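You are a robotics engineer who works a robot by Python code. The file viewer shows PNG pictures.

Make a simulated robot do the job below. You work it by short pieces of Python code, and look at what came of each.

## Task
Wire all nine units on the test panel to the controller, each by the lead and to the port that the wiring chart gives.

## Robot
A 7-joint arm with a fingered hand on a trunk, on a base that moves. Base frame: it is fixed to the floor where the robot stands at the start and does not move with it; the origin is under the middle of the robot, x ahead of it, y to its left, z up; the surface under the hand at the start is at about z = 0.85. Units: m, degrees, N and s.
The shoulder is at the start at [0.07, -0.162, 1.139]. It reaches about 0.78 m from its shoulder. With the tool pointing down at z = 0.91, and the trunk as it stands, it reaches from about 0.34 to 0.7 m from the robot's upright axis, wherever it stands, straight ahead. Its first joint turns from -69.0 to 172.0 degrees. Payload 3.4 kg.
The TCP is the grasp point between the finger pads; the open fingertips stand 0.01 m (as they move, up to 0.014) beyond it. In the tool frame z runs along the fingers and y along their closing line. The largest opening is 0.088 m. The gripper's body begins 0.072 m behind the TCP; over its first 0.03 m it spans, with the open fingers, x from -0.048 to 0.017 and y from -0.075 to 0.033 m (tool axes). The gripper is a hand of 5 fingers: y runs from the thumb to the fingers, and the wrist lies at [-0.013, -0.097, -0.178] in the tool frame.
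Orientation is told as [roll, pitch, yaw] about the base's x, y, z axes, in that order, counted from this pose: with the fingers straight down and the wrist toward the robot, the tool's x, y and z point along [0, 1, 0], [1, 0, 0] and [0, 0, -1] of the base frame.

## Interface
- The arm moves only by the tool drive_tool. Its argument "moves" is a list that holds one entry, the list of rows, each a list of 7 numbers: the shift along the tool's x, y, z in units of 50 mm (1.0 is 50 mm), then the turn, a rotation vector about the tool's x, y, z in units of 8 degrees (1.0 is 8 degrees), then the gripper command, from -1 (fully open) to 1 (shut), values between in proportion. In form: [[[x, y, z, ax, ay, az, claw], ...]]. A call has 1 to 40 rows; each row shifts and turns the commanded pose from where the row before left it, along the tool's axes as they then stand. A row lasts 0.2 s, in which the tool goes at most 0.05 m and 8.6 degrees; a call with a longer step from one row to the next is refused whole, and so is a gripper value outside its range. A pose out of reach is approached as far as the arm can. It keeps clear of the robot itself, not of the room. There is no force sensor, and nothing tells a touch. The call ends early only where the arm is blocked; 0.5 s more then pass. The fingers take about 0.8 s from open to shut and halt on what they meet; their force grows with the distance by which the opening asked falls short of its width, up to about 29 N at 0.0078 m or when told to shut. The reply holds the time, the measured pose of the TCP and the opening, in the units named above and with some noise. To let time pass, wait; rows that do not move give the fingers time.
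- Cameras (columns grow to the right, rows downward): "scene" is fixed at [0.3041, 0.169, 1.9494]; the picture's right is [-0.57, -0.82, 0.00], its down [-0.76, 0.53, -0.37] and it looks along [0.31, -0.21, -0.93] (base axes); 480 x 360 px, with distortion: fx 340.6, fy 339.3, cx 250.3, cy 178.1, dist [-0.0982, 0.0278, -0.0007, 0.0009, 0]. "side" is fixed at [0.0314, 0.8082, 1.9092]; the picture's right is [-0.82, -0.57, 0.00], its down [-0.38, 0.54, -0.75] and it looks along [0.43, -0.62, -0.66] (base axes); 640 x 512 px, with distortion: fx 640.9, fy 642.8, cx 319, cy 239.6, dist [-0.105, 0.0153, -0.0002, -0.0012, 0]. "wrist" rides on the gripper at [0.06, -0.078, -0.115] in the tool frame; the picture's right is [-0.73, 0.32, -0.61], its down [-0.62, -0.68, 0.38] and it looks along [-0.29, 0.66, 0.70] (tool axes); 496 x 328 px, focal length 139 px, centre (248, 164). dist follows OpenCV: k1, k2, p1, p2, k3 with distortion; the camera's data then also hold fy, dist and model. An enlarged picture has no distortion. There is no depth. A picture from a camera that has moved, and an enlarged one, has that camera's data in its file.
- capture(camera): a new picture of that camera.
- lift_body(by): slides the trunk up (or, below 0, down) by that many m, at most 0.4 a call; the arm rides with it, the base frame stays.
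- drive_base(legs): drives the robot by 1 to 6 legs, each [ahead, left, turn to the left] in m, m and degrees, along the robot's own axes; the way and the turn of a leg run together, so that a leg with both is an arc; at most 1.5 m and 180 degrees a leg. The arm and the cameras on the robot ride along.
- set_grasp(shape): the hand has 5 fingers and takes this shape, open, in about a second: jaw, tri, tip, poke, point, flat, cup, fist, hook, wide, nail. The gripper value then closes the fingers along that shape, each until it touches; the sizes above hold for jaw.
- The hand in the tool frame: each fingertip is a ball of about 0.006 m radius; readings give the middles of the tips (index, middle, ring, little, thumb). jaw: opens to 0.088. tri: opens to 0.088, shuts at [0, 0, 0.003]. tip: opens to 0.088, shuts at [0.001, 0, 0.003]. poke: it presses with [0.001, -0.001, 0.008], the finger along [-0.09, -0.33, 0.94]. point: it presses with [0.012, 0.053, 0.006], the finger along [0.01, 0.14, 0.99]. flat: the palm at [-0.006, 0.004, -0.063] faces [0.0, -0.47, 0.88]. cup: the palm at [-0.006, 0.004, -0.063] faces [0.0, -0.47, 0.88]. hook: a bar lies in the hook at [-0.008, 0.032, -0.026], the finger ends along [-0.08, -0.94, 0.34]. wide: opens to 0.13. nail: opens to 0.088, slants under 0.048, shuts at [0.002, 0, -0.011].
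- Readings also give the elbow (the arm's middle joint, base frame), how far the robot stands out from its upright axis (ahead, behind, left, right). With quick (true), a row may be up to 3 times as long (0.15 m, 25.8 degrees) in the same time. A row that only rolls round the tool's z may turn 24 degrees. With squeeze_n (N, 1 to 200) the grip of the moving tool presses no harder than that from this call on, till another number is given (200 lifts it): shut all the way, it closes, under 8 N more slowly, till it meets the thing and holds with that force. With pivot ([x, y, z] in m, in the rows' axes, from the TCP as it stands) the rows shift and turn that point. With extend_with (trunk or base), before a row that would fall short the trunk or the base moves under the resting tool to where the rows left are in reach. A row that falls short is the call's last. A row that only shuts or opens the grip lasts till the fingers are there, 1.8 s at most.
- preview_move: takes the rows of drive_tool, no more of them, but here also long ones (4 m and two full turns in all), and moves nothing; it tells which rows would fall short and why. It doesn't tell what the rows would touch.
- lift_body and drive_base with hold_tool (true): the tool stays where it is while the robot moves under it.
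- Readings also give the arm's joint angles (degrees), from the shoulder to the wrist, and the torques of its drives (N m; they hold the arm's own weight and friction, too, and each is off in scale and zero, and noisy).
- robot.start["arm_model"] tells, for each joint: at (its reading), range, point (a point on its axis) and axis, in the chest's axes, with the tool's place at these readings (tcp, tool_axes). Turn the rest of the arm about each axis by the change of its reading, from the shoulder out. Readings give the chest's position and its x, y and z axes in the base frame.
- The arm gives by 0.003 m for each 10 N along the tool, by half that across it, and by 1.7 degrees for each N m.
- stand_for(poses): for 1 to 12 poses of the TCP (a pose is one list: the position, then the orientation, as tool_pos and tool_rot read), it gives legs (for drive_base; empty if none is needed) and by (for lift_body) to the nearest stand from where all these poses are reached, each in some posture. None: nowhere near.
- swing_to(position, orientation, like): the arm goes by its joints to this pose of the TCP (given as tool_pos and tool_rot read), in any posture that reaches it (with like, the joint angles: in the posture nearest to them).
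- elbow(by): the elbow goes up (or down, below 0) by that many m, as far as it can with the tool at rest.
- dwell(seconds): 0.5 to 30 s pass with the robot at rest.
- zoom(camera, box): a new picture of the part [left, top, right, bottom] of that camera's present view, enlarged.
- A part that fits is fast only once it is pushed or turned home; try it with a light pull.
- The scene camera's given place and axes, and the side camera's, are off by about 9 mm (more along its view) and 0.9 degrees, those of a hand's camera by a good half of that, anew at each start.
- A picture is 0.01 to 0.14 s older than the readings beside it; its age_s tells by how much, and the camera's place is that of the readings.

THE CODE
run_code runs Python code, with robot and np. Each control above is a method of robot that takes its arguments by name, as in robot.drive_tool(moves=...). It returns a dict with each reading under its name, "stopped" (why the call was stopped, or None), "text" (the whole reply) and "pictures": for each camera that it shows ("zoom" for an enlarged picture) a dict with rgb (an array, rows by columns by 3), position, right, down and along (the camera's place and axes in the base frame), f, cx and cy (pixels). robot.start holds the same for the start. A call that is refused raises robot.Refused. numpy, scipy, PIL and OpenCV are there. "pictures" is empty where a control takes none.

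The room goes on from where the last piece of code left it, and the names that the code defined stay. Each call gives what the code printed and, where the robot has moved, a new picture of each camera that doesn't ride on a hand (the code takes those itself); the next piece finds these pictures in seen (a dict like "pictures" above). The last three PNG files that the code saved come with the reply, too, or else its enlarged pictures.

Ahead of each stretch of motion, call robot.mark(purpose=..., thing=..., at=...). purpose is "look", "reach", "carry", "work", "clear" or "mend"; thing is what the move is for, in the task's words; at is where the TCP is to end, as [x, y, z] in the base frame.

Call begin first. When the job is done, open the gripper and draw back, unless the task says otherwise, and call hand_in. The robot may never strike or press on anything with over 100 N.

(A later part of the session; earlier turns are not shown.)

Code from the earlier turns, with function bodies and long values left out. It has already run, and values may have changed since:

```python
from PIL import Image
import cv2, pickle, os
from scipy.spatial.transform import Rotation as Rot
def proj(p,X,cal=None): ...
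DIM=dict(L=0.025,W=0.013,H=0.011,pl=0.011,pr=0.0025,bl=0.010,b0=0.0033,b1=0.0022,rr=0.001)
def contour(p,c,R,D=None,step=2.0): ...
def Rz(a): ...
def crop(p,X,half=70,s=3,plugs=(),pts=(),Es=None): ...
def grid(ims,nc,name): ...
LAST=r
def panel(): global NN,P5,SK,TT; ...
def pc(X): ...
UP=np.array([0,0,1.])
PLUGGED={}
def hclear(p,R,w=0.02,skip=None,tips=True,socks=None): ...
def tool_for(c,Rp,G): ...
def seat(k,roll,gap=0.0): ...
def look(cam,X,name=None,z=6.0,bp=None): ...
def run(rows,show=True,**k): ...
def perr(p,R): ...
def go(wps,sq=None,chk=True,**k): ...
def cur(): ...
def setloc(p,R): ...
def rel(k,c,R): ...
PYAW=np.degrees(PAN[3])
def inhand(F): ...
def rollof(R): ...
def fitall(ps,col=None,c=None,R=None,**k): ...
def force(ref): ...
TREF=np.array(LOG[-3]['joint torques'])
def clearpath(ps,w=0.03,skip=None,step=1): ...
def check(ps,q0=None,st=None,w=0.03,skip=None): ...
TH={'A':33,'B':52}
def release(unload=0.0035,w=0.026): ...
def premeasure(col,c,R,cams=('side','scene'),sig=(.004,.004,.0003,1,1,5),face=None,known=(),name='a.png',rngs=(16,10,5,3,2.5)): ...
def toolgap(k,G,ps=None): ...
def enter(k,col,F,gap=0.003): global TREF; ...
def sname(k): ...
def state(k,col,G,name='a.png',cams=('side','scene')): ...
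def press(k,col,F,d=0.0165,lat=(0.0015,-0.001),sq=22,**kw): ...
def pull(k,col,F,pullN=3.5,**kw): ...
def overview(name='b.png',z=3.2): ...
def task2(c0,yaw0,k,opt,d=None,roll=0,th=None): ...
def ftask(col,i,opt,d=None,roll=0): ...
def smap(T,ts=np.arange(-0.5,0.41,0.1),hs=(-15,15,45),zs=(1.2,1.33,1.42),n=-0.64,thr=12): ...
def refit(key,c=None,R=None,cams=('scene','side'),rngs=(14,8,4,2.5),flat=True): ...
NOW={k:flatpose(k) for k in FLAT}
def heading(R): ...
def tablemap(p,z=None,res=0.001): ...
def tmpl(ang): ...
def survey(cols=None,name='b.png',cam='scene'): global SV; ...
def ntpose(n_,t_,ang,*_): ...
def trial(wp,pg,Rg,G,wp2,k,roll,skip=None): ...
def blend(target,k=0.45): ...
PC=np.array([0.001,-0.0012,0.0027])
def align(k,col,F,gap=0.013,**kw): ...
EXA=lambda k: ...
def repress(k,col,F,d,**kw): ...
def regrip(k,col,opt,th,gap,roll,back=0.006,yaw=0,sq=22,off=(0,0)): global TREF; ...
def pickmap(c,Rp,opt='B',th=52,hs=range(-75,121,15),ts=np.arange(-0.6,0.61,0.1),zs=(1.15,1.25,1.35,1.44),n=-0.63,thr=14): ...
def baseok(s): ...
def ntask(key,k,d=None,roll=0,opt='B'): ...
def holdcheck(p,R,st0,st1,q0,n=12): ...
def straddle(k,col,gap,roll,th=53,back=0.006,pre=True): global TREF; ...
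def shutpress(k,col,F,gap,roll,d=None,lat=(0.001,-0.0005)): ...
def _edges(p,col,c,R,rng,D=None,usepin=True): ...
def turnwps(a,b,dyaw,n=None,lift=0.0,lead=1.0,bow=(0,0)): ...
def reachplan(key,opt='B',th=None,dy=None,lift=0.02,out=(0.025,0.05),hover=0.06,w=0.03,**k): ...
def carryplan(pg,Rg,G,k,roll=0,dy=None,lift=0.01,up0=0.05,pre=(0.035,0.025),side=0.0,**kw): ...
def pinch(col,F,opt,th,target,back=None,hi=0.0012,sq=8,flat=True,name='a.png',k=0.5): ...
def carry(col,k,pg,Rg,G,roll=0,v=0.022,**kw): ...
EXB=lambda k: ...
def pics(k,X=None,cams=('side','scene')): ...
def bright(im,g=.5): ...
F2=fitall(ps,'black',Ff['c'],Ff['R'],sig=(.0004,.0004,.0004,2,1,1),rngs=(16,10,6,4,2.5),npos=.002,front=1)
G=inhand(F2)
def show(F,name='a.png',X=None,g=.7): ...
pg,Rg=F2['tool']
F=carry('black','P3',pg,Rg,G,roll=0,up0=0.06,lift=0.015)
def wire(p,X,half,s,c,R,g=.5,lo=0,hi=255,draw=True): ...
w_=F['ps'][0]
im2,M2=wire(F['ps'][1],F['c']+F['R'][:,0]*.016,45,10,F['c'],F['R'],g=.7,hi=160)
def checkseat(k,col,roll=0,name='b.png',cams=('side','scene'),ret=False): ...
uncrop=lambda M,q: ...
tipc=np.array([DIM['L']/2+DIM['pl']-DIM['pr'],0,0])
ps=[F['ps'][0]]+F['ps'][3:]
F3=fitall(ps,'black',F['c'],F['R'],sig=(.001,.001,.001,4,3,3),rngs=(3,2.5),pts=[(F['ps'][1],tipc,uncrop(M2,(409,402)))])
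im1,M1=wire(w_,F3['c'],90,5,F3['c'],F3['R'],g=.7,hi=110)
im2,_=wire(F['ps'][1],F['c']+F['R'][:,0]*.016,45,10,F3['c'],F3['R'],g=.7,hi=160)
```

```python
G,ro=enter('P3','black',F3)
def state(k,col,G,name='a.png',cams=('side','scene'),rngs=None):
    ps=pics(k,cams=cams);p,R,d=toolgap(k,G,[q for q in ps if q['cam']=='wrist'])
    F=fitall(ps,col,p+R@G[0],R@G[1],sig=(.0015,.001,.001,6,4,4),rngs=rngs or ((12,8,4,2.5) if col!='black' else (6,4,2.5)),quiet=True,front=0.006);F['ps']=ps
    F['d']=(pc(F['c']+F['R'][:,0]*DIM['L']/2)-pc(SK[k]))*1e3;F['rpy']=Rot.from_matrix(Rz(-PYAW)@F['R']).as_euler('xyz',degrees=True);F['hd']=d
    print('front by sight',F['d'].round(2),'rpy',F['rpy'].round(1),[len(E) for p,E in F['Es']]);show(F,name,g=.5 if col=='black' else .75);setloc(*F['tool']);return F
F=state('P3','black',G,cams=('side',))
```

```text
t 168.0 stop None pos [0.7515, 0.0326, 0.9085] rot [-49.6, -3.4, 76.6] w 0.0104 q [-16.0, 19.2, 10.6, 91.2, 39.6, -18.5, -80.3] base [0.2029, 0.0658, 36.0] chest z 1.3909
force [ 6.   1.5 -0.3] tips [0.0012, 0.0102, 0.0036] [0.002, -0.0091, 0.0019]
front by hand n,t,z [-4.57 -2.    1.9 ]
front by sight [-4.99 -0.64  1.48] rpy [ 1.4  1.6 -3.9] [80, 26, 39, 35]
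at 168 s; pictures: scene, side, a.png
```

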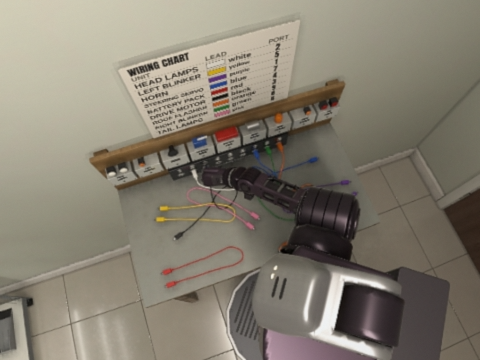

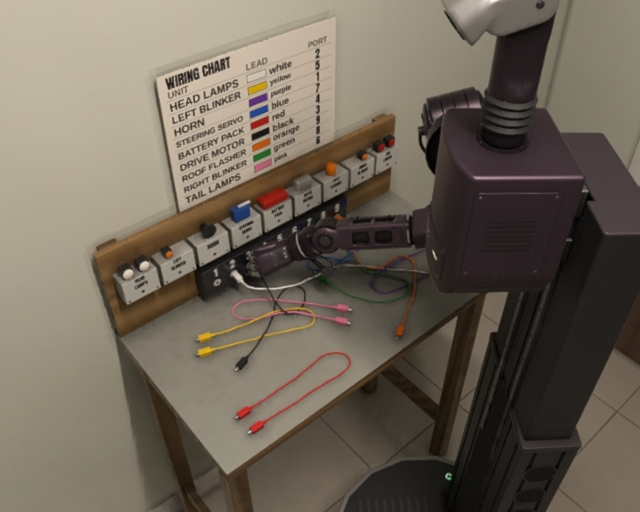

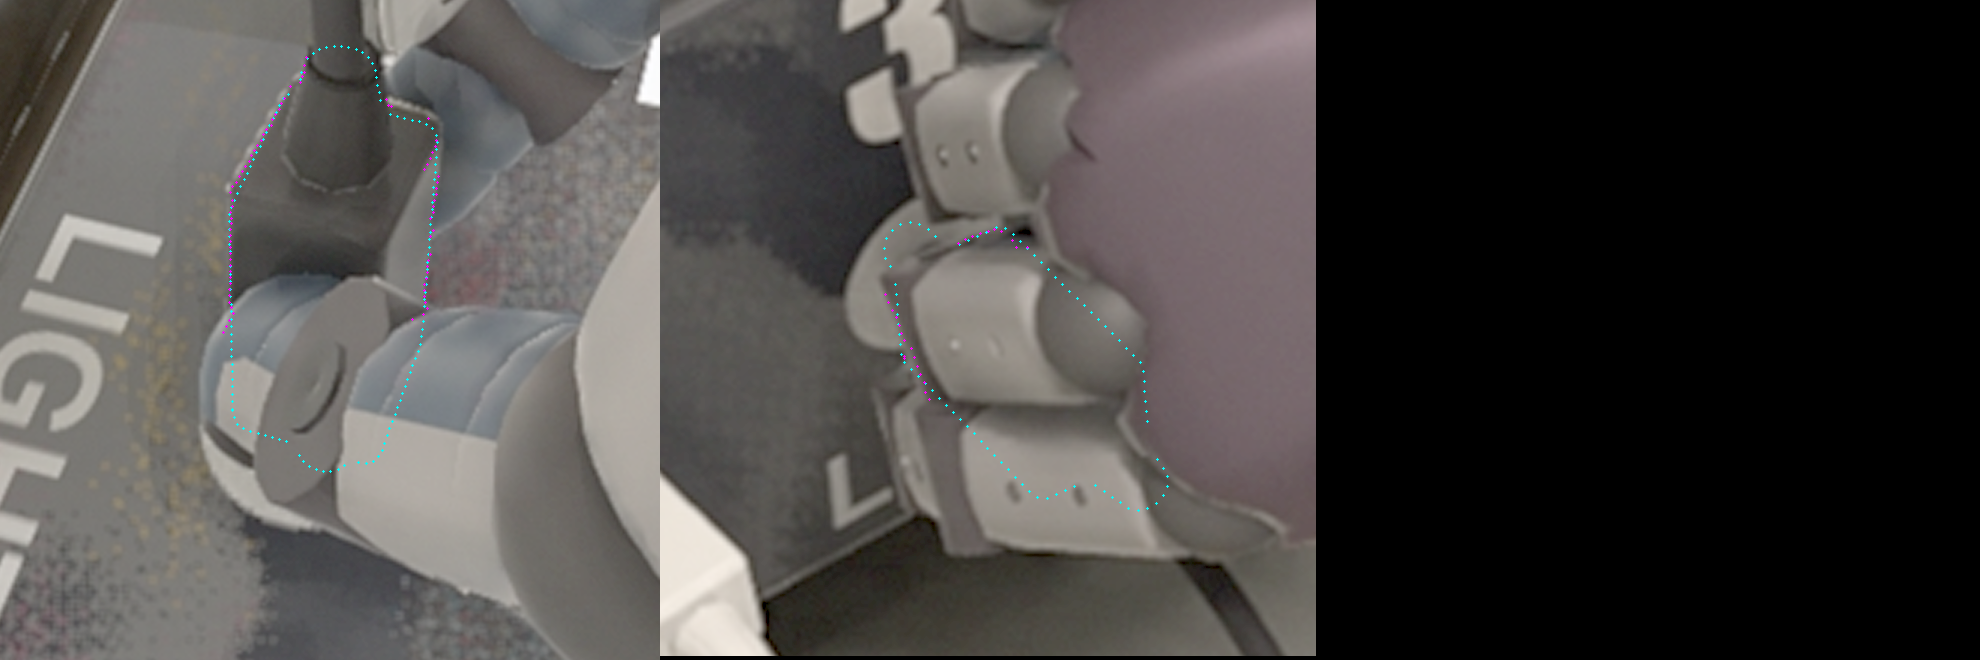

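```python
def press(k,col,F,d=0.0165,lat=(0.0005,-0.0005),fix=(0,0),sq=22,**kw):
    G=inhand(F);p,R=cur();n=5;v=R.T@(NN*d+TT*lat[0]+UP*lat[1])/.05;u=R.T@(TT*fix[0]+UP*fix[1])/.05
    run([[*u.tolist(),0,0,0,1.0]]+[[*(v/n).tolist(),0,0,0,1.0]]*n,squeeze_n=sq);f=force(TREF);print('force',f,'tips',LAST['fingertips'][0],LAST['fingertips'][4])
    F2=state(k,col,G,**kw);F2['f']=f;p,R=F2['tool'];print('pinch in plug frame',((p+R@PC-F2['c'])@F2['R']*1e3).round(1));return F2
F=press('P3','black',F,d=0.015,fix=(0.002,-0.0016),cams=('side',))
```

```text
t 169.4 stop None pos [0.7572, 0.03, 0.9072] rot [-49.4, -3.5, 76.9] w 0.0089 q [-15.1, 22.0, 8.9, 88.7, 42.2, -17.1, -80.1] base [0.2029, 0.0659, 36.0] chest z 1.3894
force [18.6  3.3 -3.3] tips [0.0012, 0.0102, 0.0036] [0.002, -0.0081, 0.0025]
front by hand n,t,z [2.31 1.42 0.16]
front by sight [-0.02  1.87  1.38] rpy [ 2.8 -2.  -4.7] [96, 26, 38, 52]
pinch in plug frame [-0.9 -1.8  0.6]
at 169 s; pictures: scene, side, a.png
```

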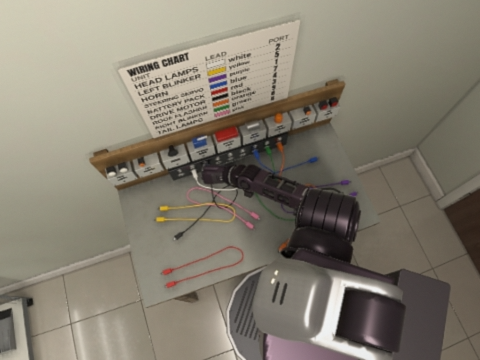

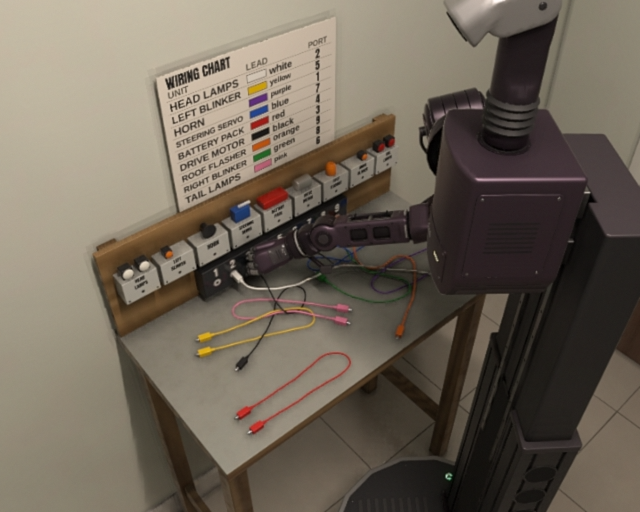

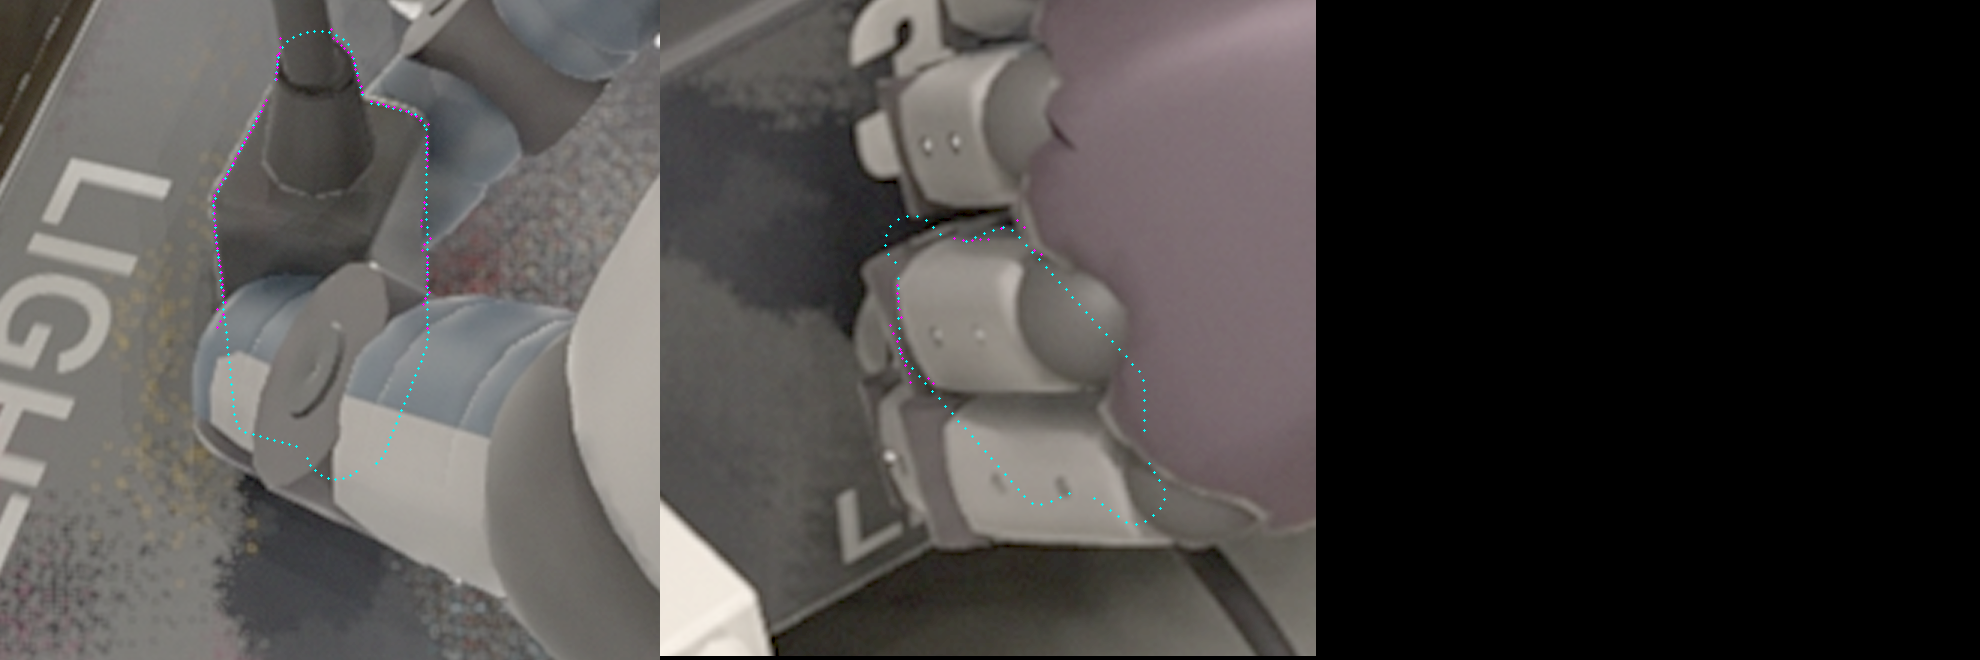

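```python
F=pull('P3','black',F,pullN=2.5,cams=('side',))
def depth(k,col,F,ps=None):
    # fit with the plug held on the socket's axis: only the gap and the roll are free
    ps=ps or [p for p in F['ps'] if p['cam']=='wrist'];ro=rollof(F['R']);g=-(pc(F['c'])[0]+DIM['L']/2-pc(SK[k])[0]);c,R=seat(k,ro,g)
    F2=fitall(ps,col,c,R,sig=(.002,.0003,.0003,6,1,1),rngs=(6,4,2.5),quiet=True);d=(pc(F2['c']+F2['R'][:,0]*DIM['L']/2)-pc(SK[k]))*1e3
    print('on-axis fit: front',d.round(2),'rpy',Rot.from_matrix(Rz(-PYAW)@F2['R']).as_euler('xyz',degrees=True).round(1));return F2
F2=depth('P3','black',F)
PLUGGED['P3']='black'
ims=[]
for key in [('red',1),('yellow',1),('yellow',0),('black',0)]:ims+=refit(key,*NOW[key])
grid(ims,4,'b.png')
for key,k in [(('red',1),'P4'),(('red',0),'P4')]:
    wp,pg,Rg,G=reachplan(key);wp2=carryplan(pg,Rg,G,k,0);print(key,trial(wp,pg,Rg,G,wp2,k,0,skip='P3'))
```

```text
t 170.7 stop None pos [0.7556, 0.0286, 0.9062] rot [-49.7, -3.6, 76.6] w 0.008 q [-16.1, 20.4, 9.9, 90.4, 40.3, -17.3, -79.9] base [0.2032, 0.0658, 36.0] chest z 1.3907
pull force [-1.6  4.1  1.7]
front by hand n,t,z [-2.6   2.47  0.86]
front by sight [-1.85  3.03  1.89] rpy [-1.  -1.8 -2.5] [93, 25, 41, 51]
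on-axis fit: front [ 1.94 -0.89  0.34] rpy [ 3.3 -0.6 -0.5]
('red', 1) n,t,z [-0.3276 -0.3103  0.8585] rpy [-1.8 -0.3 75.3] rel yaw 90 moved 0.0 [89, 157]
('yellow', 1) n,t,z [-0.1128 -0.2876  0.8588] rpy [ 0.3  0.4 56.9] rel yaw 72 moved 0.2 [82, 154]
('yellow', 0) n,t,z [-0.0792 -0.2662  0.8589] rpy [-0.  -0.1 59.6] rel yaw 75 moved 1.3 [82, 148]
('black', 0) n,t,z [-0.1861 -0.2447  0.8588] rpy [-0.4 -0.1 93.6] rel yaw 109 moved 0.8 [96, 135]
rows 18 clear 0.0160 sphere 5 row 0 margin 22 [  55.   26. -124.   76.   40.   22.  -52.]
every row is in reach
rows 21 clear 0.0108 sphere 5 row 20 margin 21 [  30.   66.  -98.   93.  129.   51. -104.]
22 every row is in reach
('red', 1) True
rows 18 clear 0.0160 sphere 5 row 0 margin 32 [  51.   30. -114.   70.   13.   27.  -30.]
every row is in reach
rows 20 clear 0.0108 sphere 5 row 19 margin 33 [-20.  48. -19.  93. -47. -21.  34.]
21 every row is in reach
('red', 0) True
at 171 s; pictures: scene, side, a.png, b.png
```

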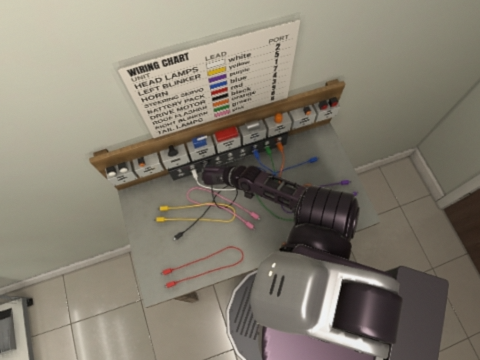

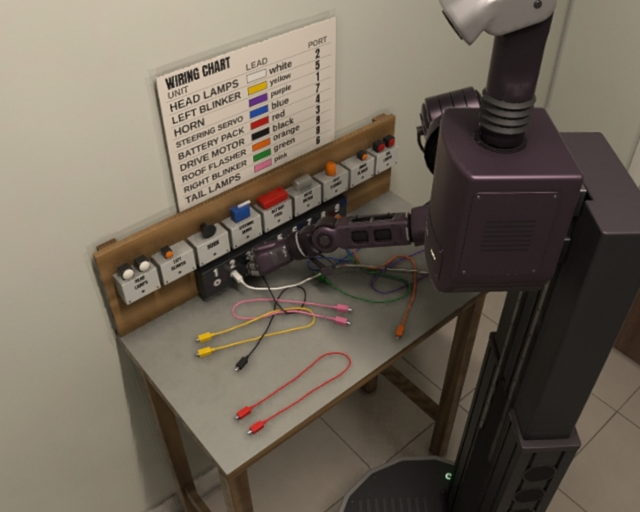

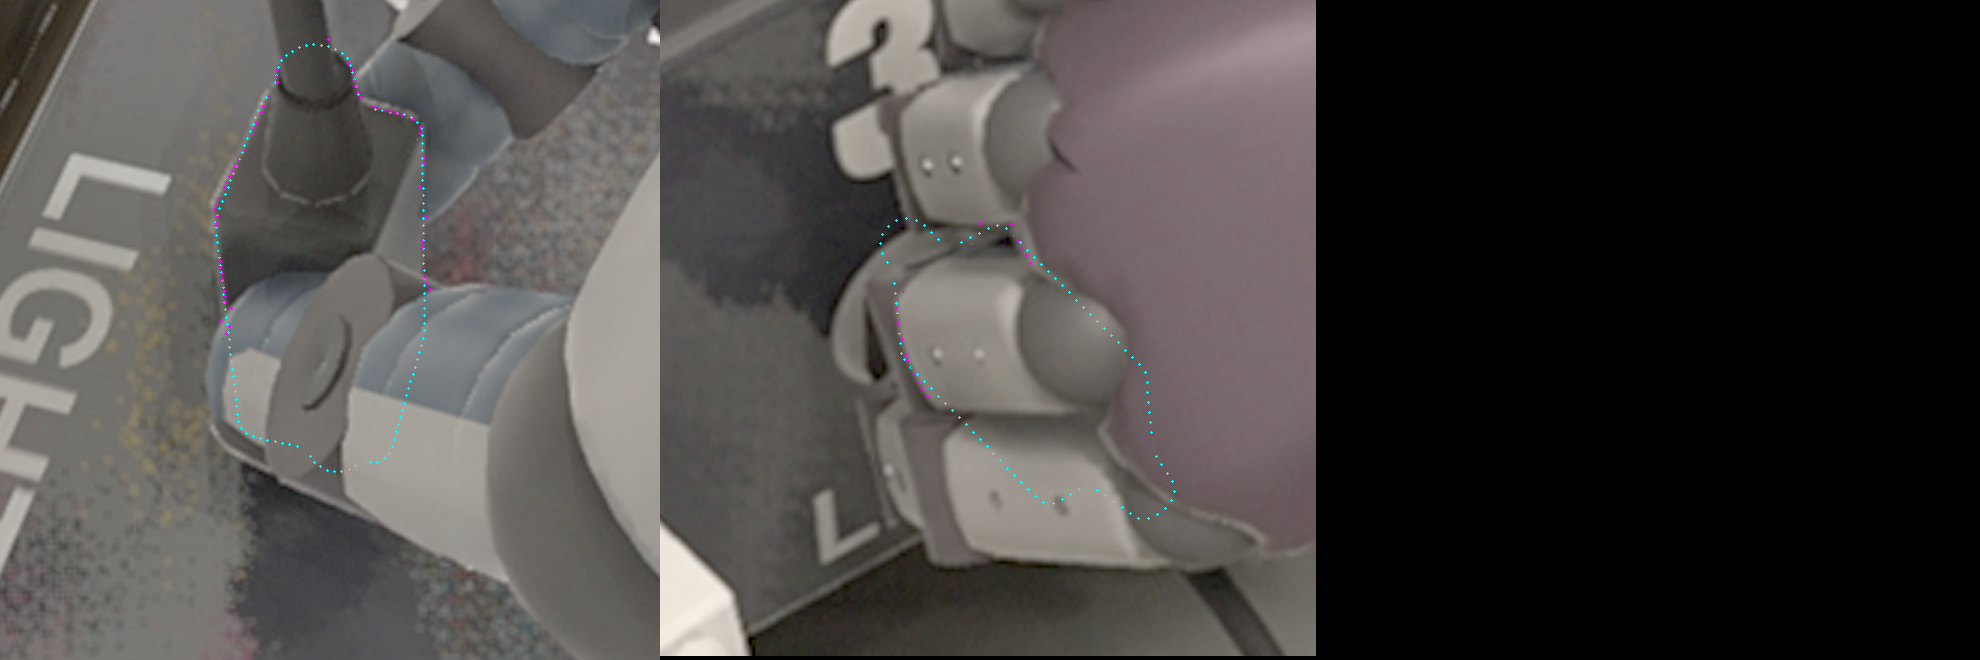

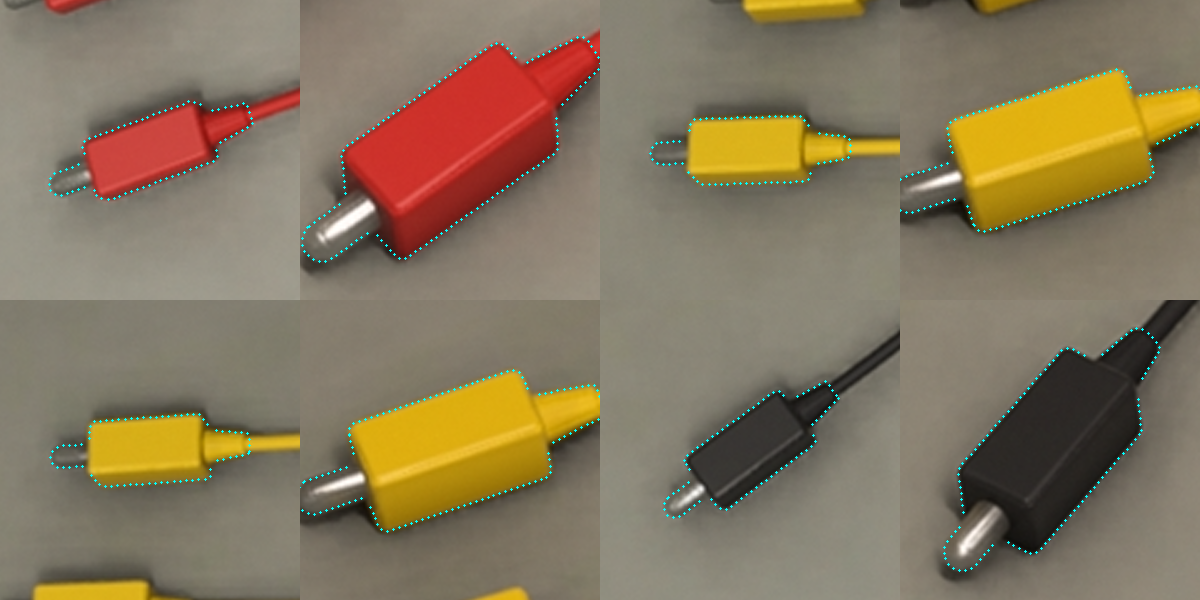

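```python
release(0.001,0.024)
key=('red',1);wp,pg,Rg,G=reachplan(key)
robot.mark(purpose='reach',thing='plug of the red lead',at=[float(a) for a in pg])
if go(wp):
    Fs=checkseat('P3','black',0)
    F=premeasure('red',*NOW[key]);perr(*wp[-1][:2])
```

```text
t 176.2 stop None pos [0.5086, 0.3217, 0.8753] rot [-52.0, 0.0, 165.6] w 0.0297 q [12.9, 21.9, -45.5, 74.9, 93.4, -44.6, -153.3] base [0.203, 0.0658, 36.0] chest z 1.3894
err n,t,z mm [-2.93 -1.08 -4.63] rot [-0.07 -0.09  0.25]
P3 black front [-0.22  0.09  0.15] rpy [-1.   0.4  2. ] [72, 64]
cam shift [-0.72 -1.49  1.43] sd [0.31 0.25 0.53] face [(0, None)]
plug [('wrist', 126, 0.26), ('side', 129, 0.15), ('scene', 35, 0.21)] sd [0.09 0.09 0.18 0.53 0.2  0.17]
plug moved mm [-0.1 -0.  -0.1] turned [-0.5 -0.1  0.3]
err n,t,z mm [-3.06  0.8  -2.94] rot [-0.11 -0.17  0.19]
at 176 s; pictures: scene, side, b.png, a.png
```

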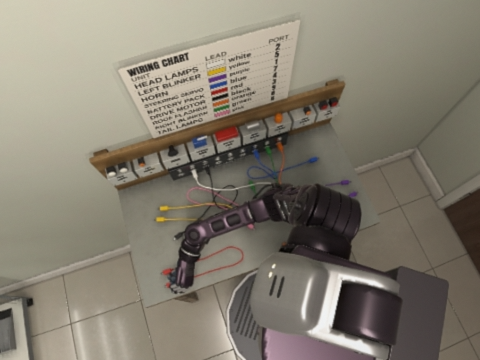

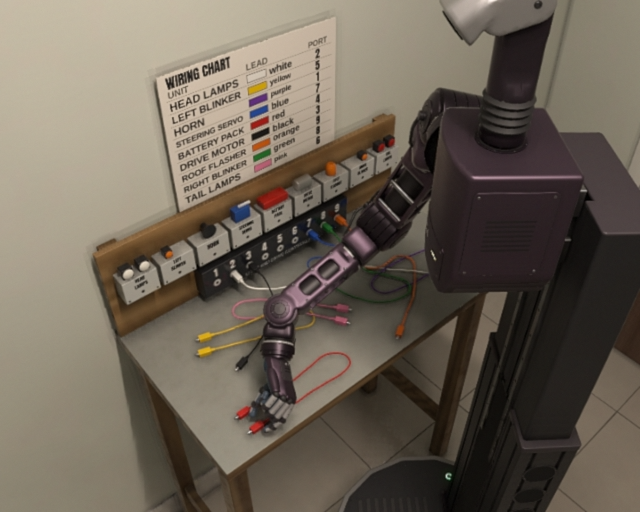

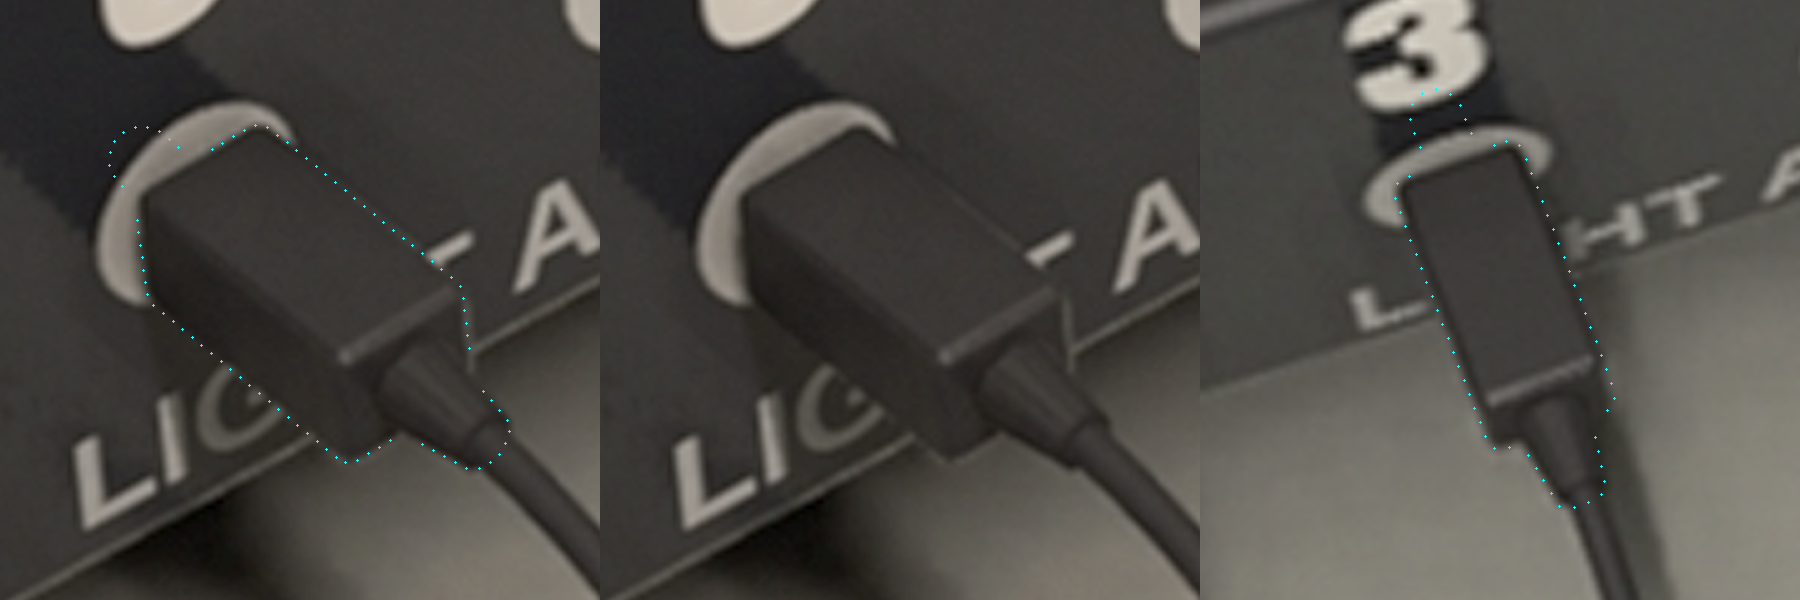

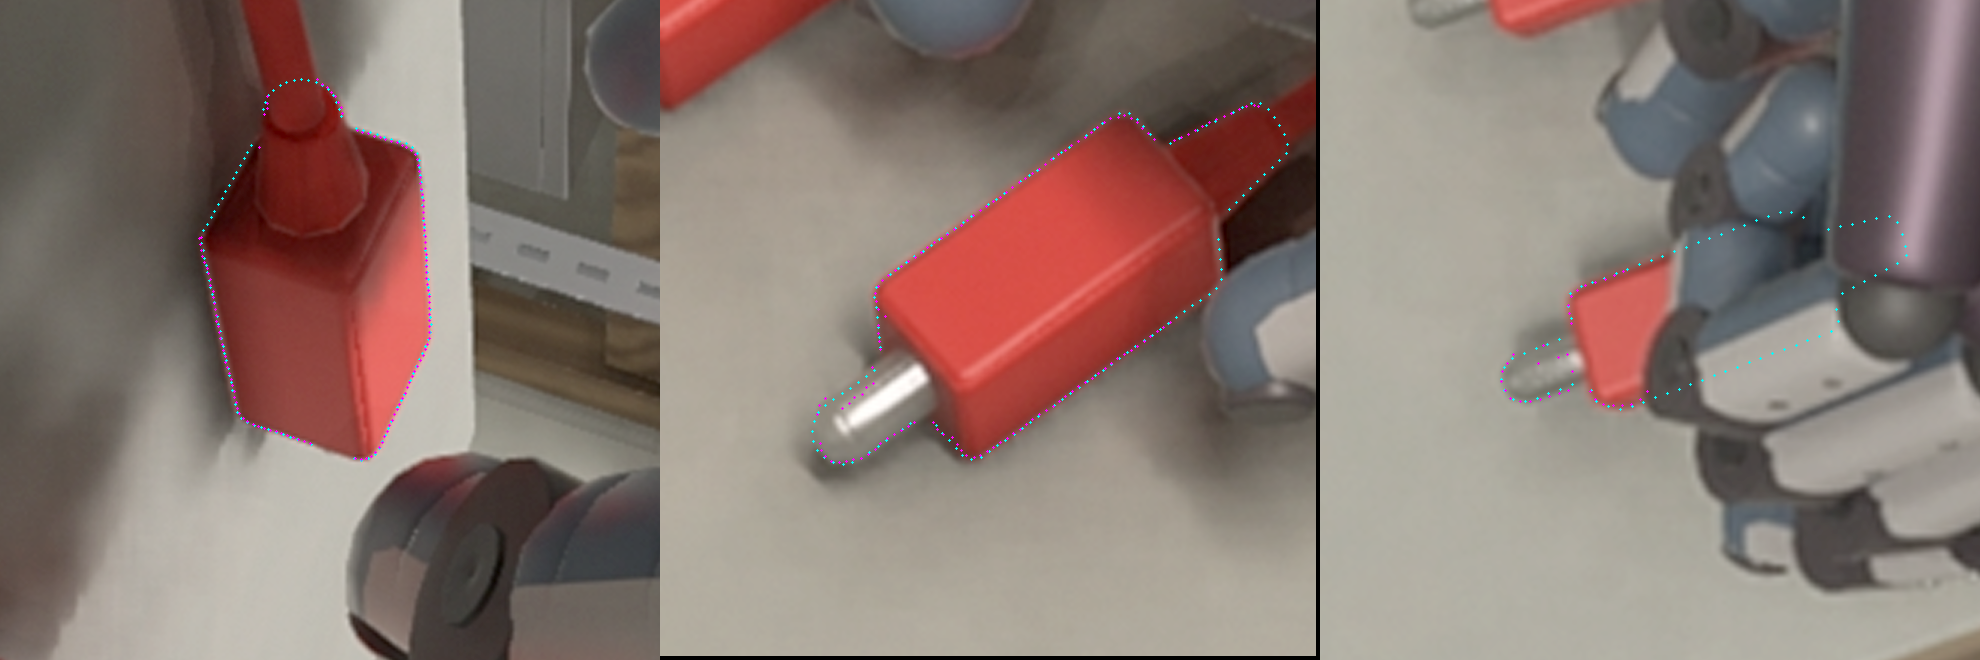

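```python
pg,Rg,G,ok=pinch('red',F,'B',TH['B'],wp[-1],k=0.7,name='b.png');print(ok)
if ok:F=carry('red','P4',pg,Rg,G,roll=0,up0=0.05,lift=0.015)
```

```text
t 179.7 stop None pos [0.5117, 0.3205, 0.8597] rot [-51.8, 0.1, 165.5] w 0.0095 q [13.0, 19.9, -44.3, 69.3, 95.6, -45.6, -158.7] base [0.203, 0.0658, 36.0] chest z 1.3893
tips [0.0003, 0.0121, 0.0026] [-0.0004, -0.0088, 0.002]
in hand vs plan mm [-0.9  0.9  2.4] turned [-2.   0.1 -1.9] [47]
True
rows 23 clear 0.0123 sphere 0 row 0 margin 17 [ -22.   14.   20.   94.   58.  -20. -106.]
t 184.9 stop None pos [0.7254, -0.0071, 0.905] rot [-52.1, -2.0, 76.7] w 0.0094 q [-24.1, 20.5, 12.2, 94.0, 45.9, -13.2, -86.9] base [0.203, 0.0658, 36.0] chest z 1.3916
err n,t,z mm [-0.24  0.1  -0.43] rot [-0.06  0.08 -0.08]
cam shift [ 0.85 -0.43  0.29] sd [0.2  0.23 0.15] face [(309, 0.17), (261, 0.21), (256, 0.19)]
plug [('wrist', 80, 0.28), ('side', 29, 0.15), ('scene', 8, 0.18), ('wrist', 56, 0.29), ('wrist', 22, 0.14)] sd [0.14 0.08 0.07 0.58 0.3  0.47]
tip rel. socket n,t,z mm [-7.05 -0.99  0.77] roll,pitch,yaw [ 1.6 -2.1 -0.4]
in hand moved mm [ 2.44  1.96 -0.38] turned [ 1.6 -2.2 -0.2] tips [0.0003, 0.0121, 0.0026] [-0.0004, -0.0088, 0.002]
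at 185 s; pictures: scene, side, b.png, a.png
```

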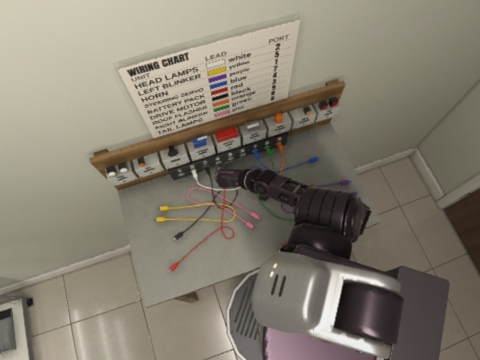

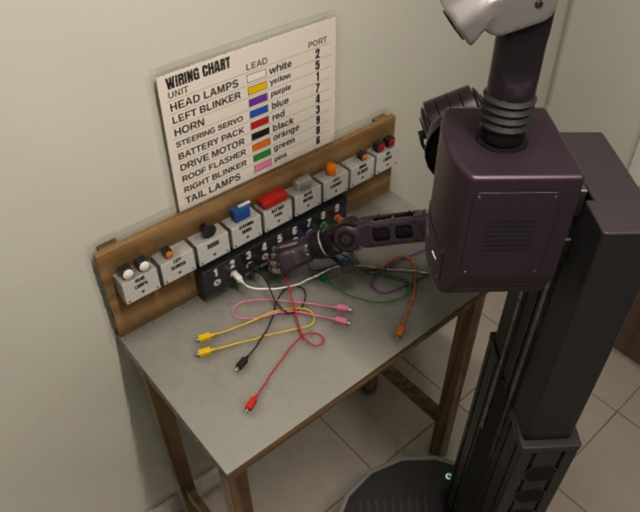

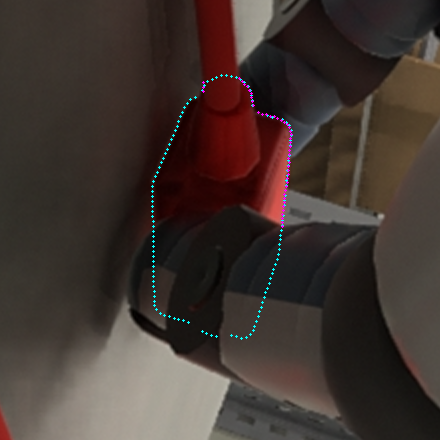

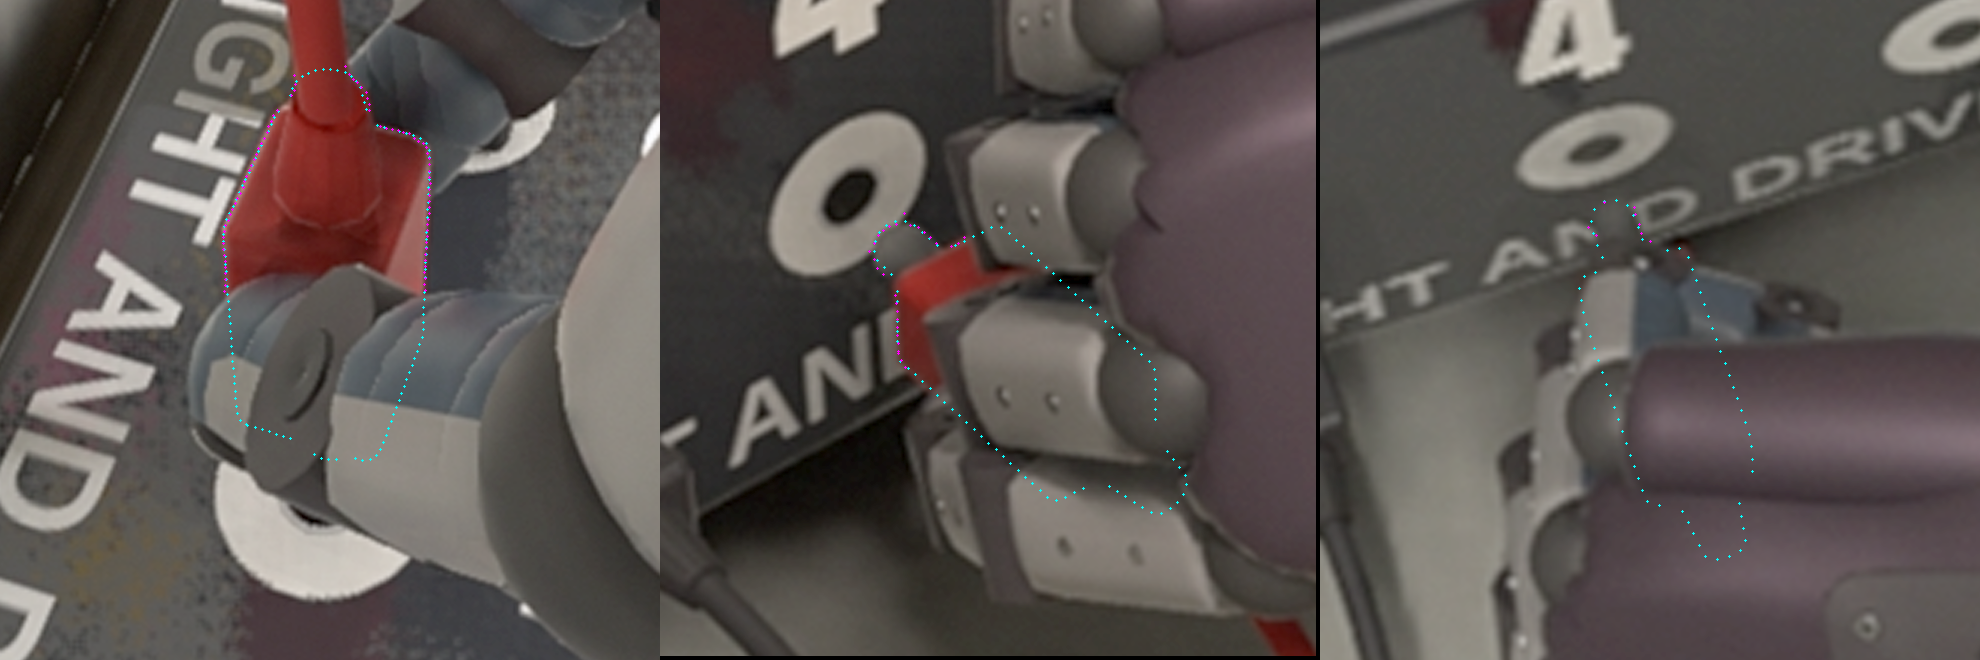

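```python
def insert(k,col,F,cams=('side','scene')):
    G,ro=enter(k,col,F);F=state(k,col,G,cams=cams,name='b.png')
    tip=F['d'][1:]+9.8*np.radians([-F['rpy'][2],-F['rpy'][1]])
    if not(F['d'][0]>-8.2 and np.linalg.norm(F['d'][1:])<1.8 and np.abs(F['rpy'][1:]).max()<6):print('NOT PRESSED');return F,False
    fix=np.clip(np.radians([-F['rpy'][2],-F['rpy'][1]])*0.022,-.002,.002);print('fix',fix*1e3)
    F=press(k,col,F,d=0.0105-F['d'][0]*.85e-3,fix=fix,cams=cams,name='c.png')
    if F['d'][0]<-2.3:print('NOT HOME');return F,False
    F=pull(k,col,F,pullN=2.5,cams=cams);return F,F['d'][0]>-2.3
F,ok=insert('P4','red',F,cams=('side',));print(ok)
```

```text
t 186.2 stop None pos [0.7351, -0.0118, 0.9053] rot [-50.0, -1.8, 77.4] w 0.0095 q [-22.8, 23.1, 12.2, 92.4, 50.8, -15.7, -88.4] base [0.2029, 0.0659, 36.0] chest z 1.3888
force [ 8.2 -1.6 -3.2] tips [0.0006, 0.0118, 0.0029] [0.0013, -0.0085, 0.0028]
front by hand n,t,z [-5.9   0.13  0.61]
front by sight [-7.14 -0.11  0.61] rpy [ 1.8 -0.4  1.6] [82, 17, 64, 41]
fix [-0.6106  0.1488]
t 187.7 stop None pos [0.7433, -0.0126, 0.9047] rot [-49.7, -2.0, 77.6] w 0.0091 q [-21.2, 25.5, 10.8, 90.1, 52.7, -15.3, -88.0] base [0.2028, 0.0659, 36.0] chest z 1.3901
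force [19.6 -0.  -3.8] tips [0.0009, 0.0096, 0.0025] [0.0033, -0.0083, 0.002]
front by hand n,t,z [ 1.74 -1.3   0.86]
front by sight [-0.65 -0.22  0.46] rpy [ 5.4 -0.   0.5] [82, 0, 51, 48]
pinch in plug frame [-2.9 -2.2  0.1]
t 188.7 stop None pos [0.7418, -0.0116, 0.9044] rot [-50.3, -2.0, 77.3] w 0.0085 q [-22.1, 23.7, 11.9, 91.8, 50.6, -15.4, -87.8] base [0.2032, 0.0658, 36.0] chest z 1.3904
pull force [-1.  -0.3 -1. ]
front by hand n,t,z [-3.25  0.04  0.07]
front by sight [-2.48  1.11  0.87] rpy [3.6 0.  1.1] [77, 3, 42, 50]
False
at 189 s; pictures: scene, side, b.png, c.png, a.png
```

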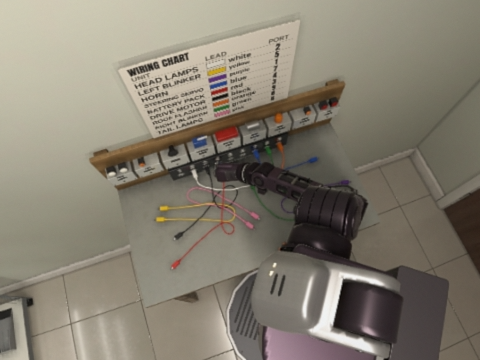

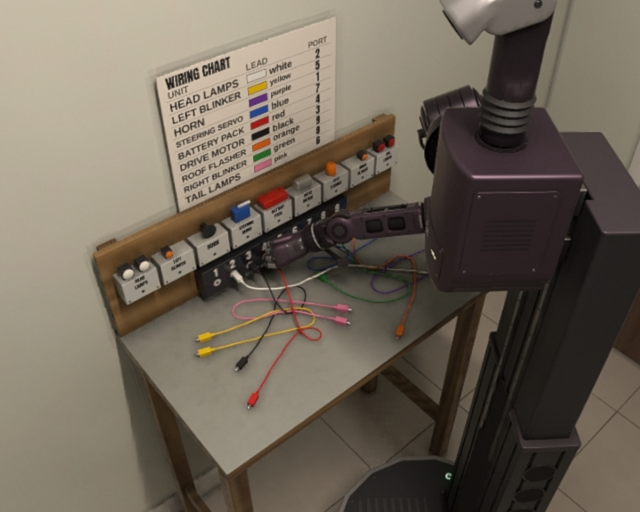

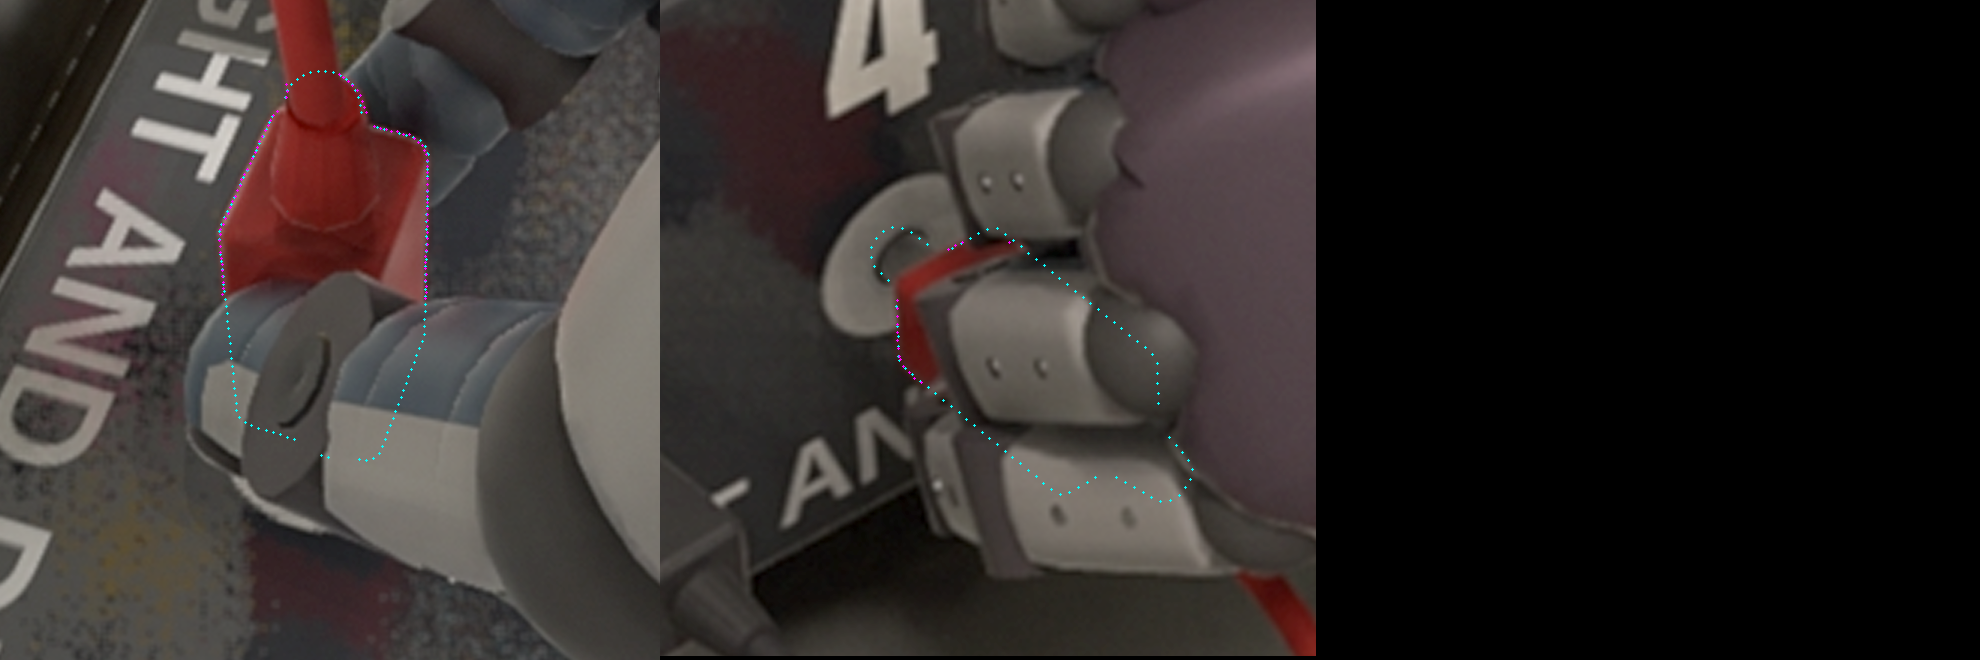

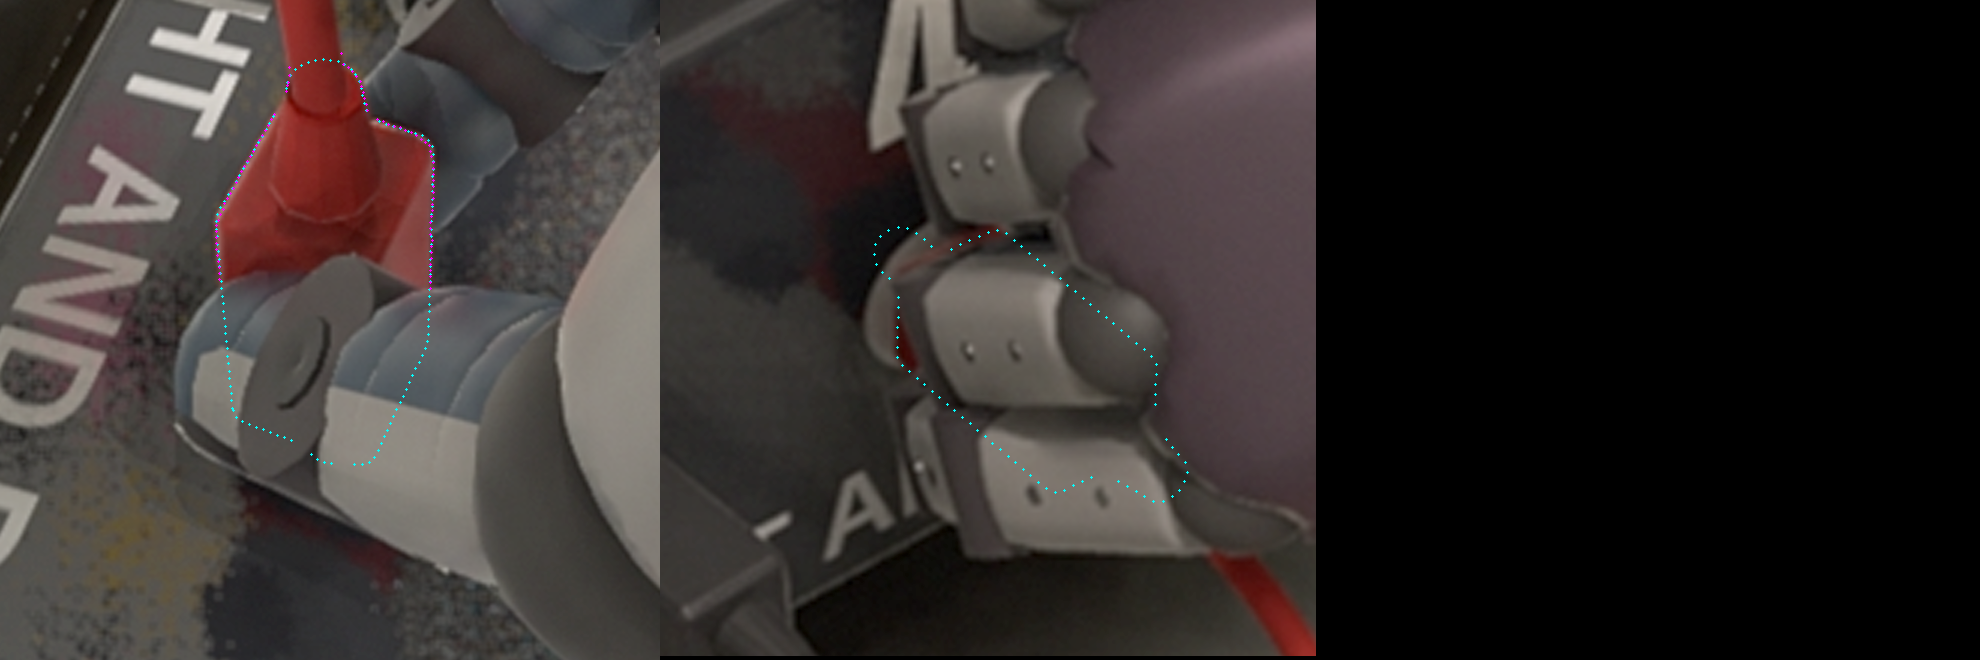

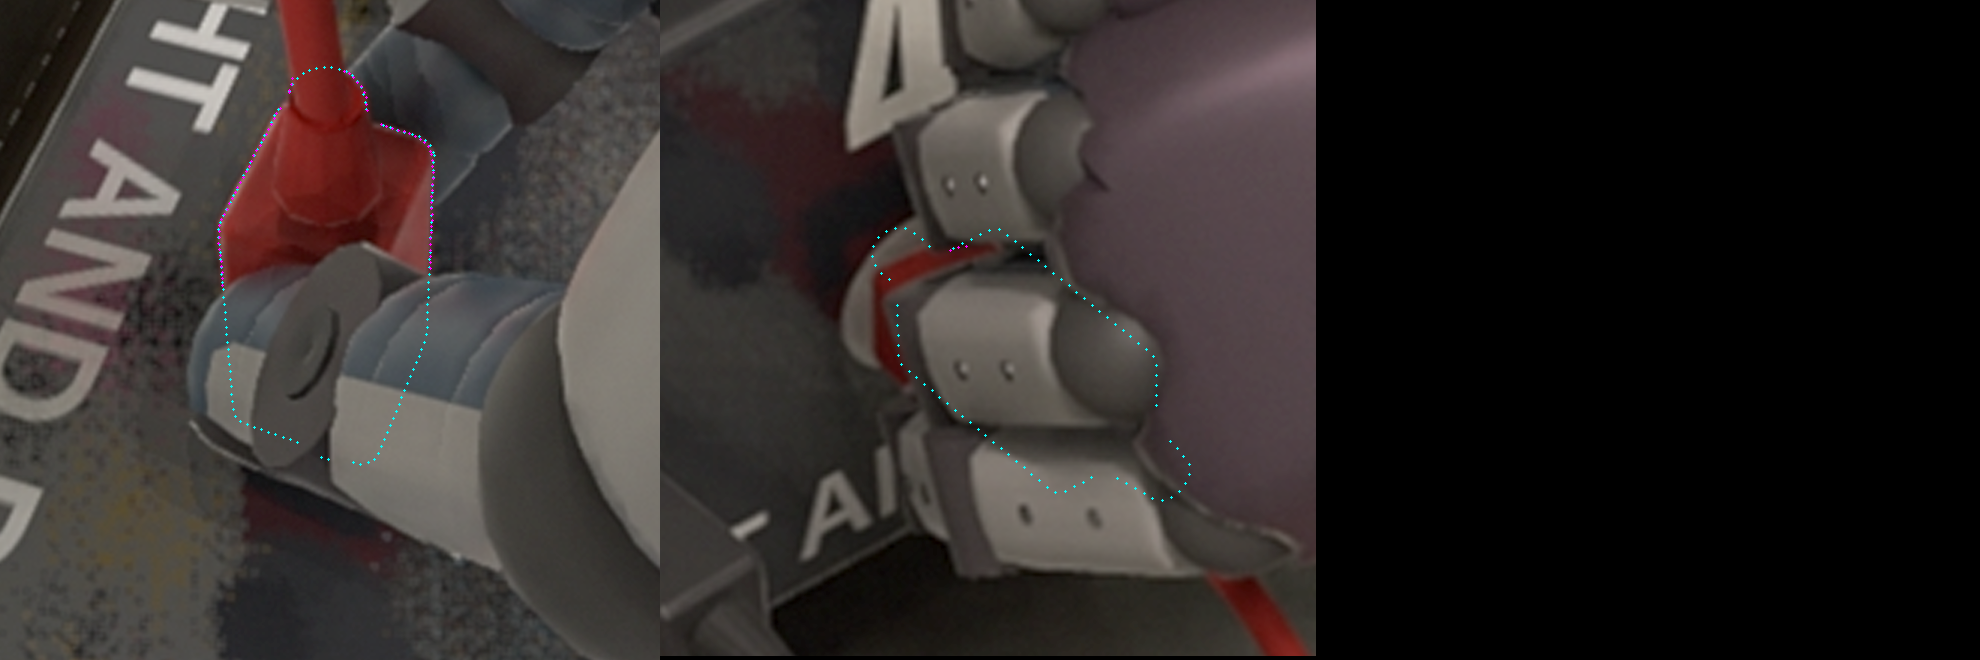

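```python
def flushview(k,F,name='a.png',cams=('side','scene')):
    c,R=seat(k,rollof(F['R']),0);ims=[]
    for cm in cams:
        p=look(cm,SK[k]);ims.append(bright(crop(p,SK[k]-NN*.004,40,8,[(c,R)]),.6))
    grid(ims,2,name)
flushview('P4',F);F2=depth('P4','red',F)
```

```text
on-axis fit: front [-0.19 -0.53  0.39] rpy [ 5.2 -0.4  0.7]
at 189 s; pictures: a.png
```

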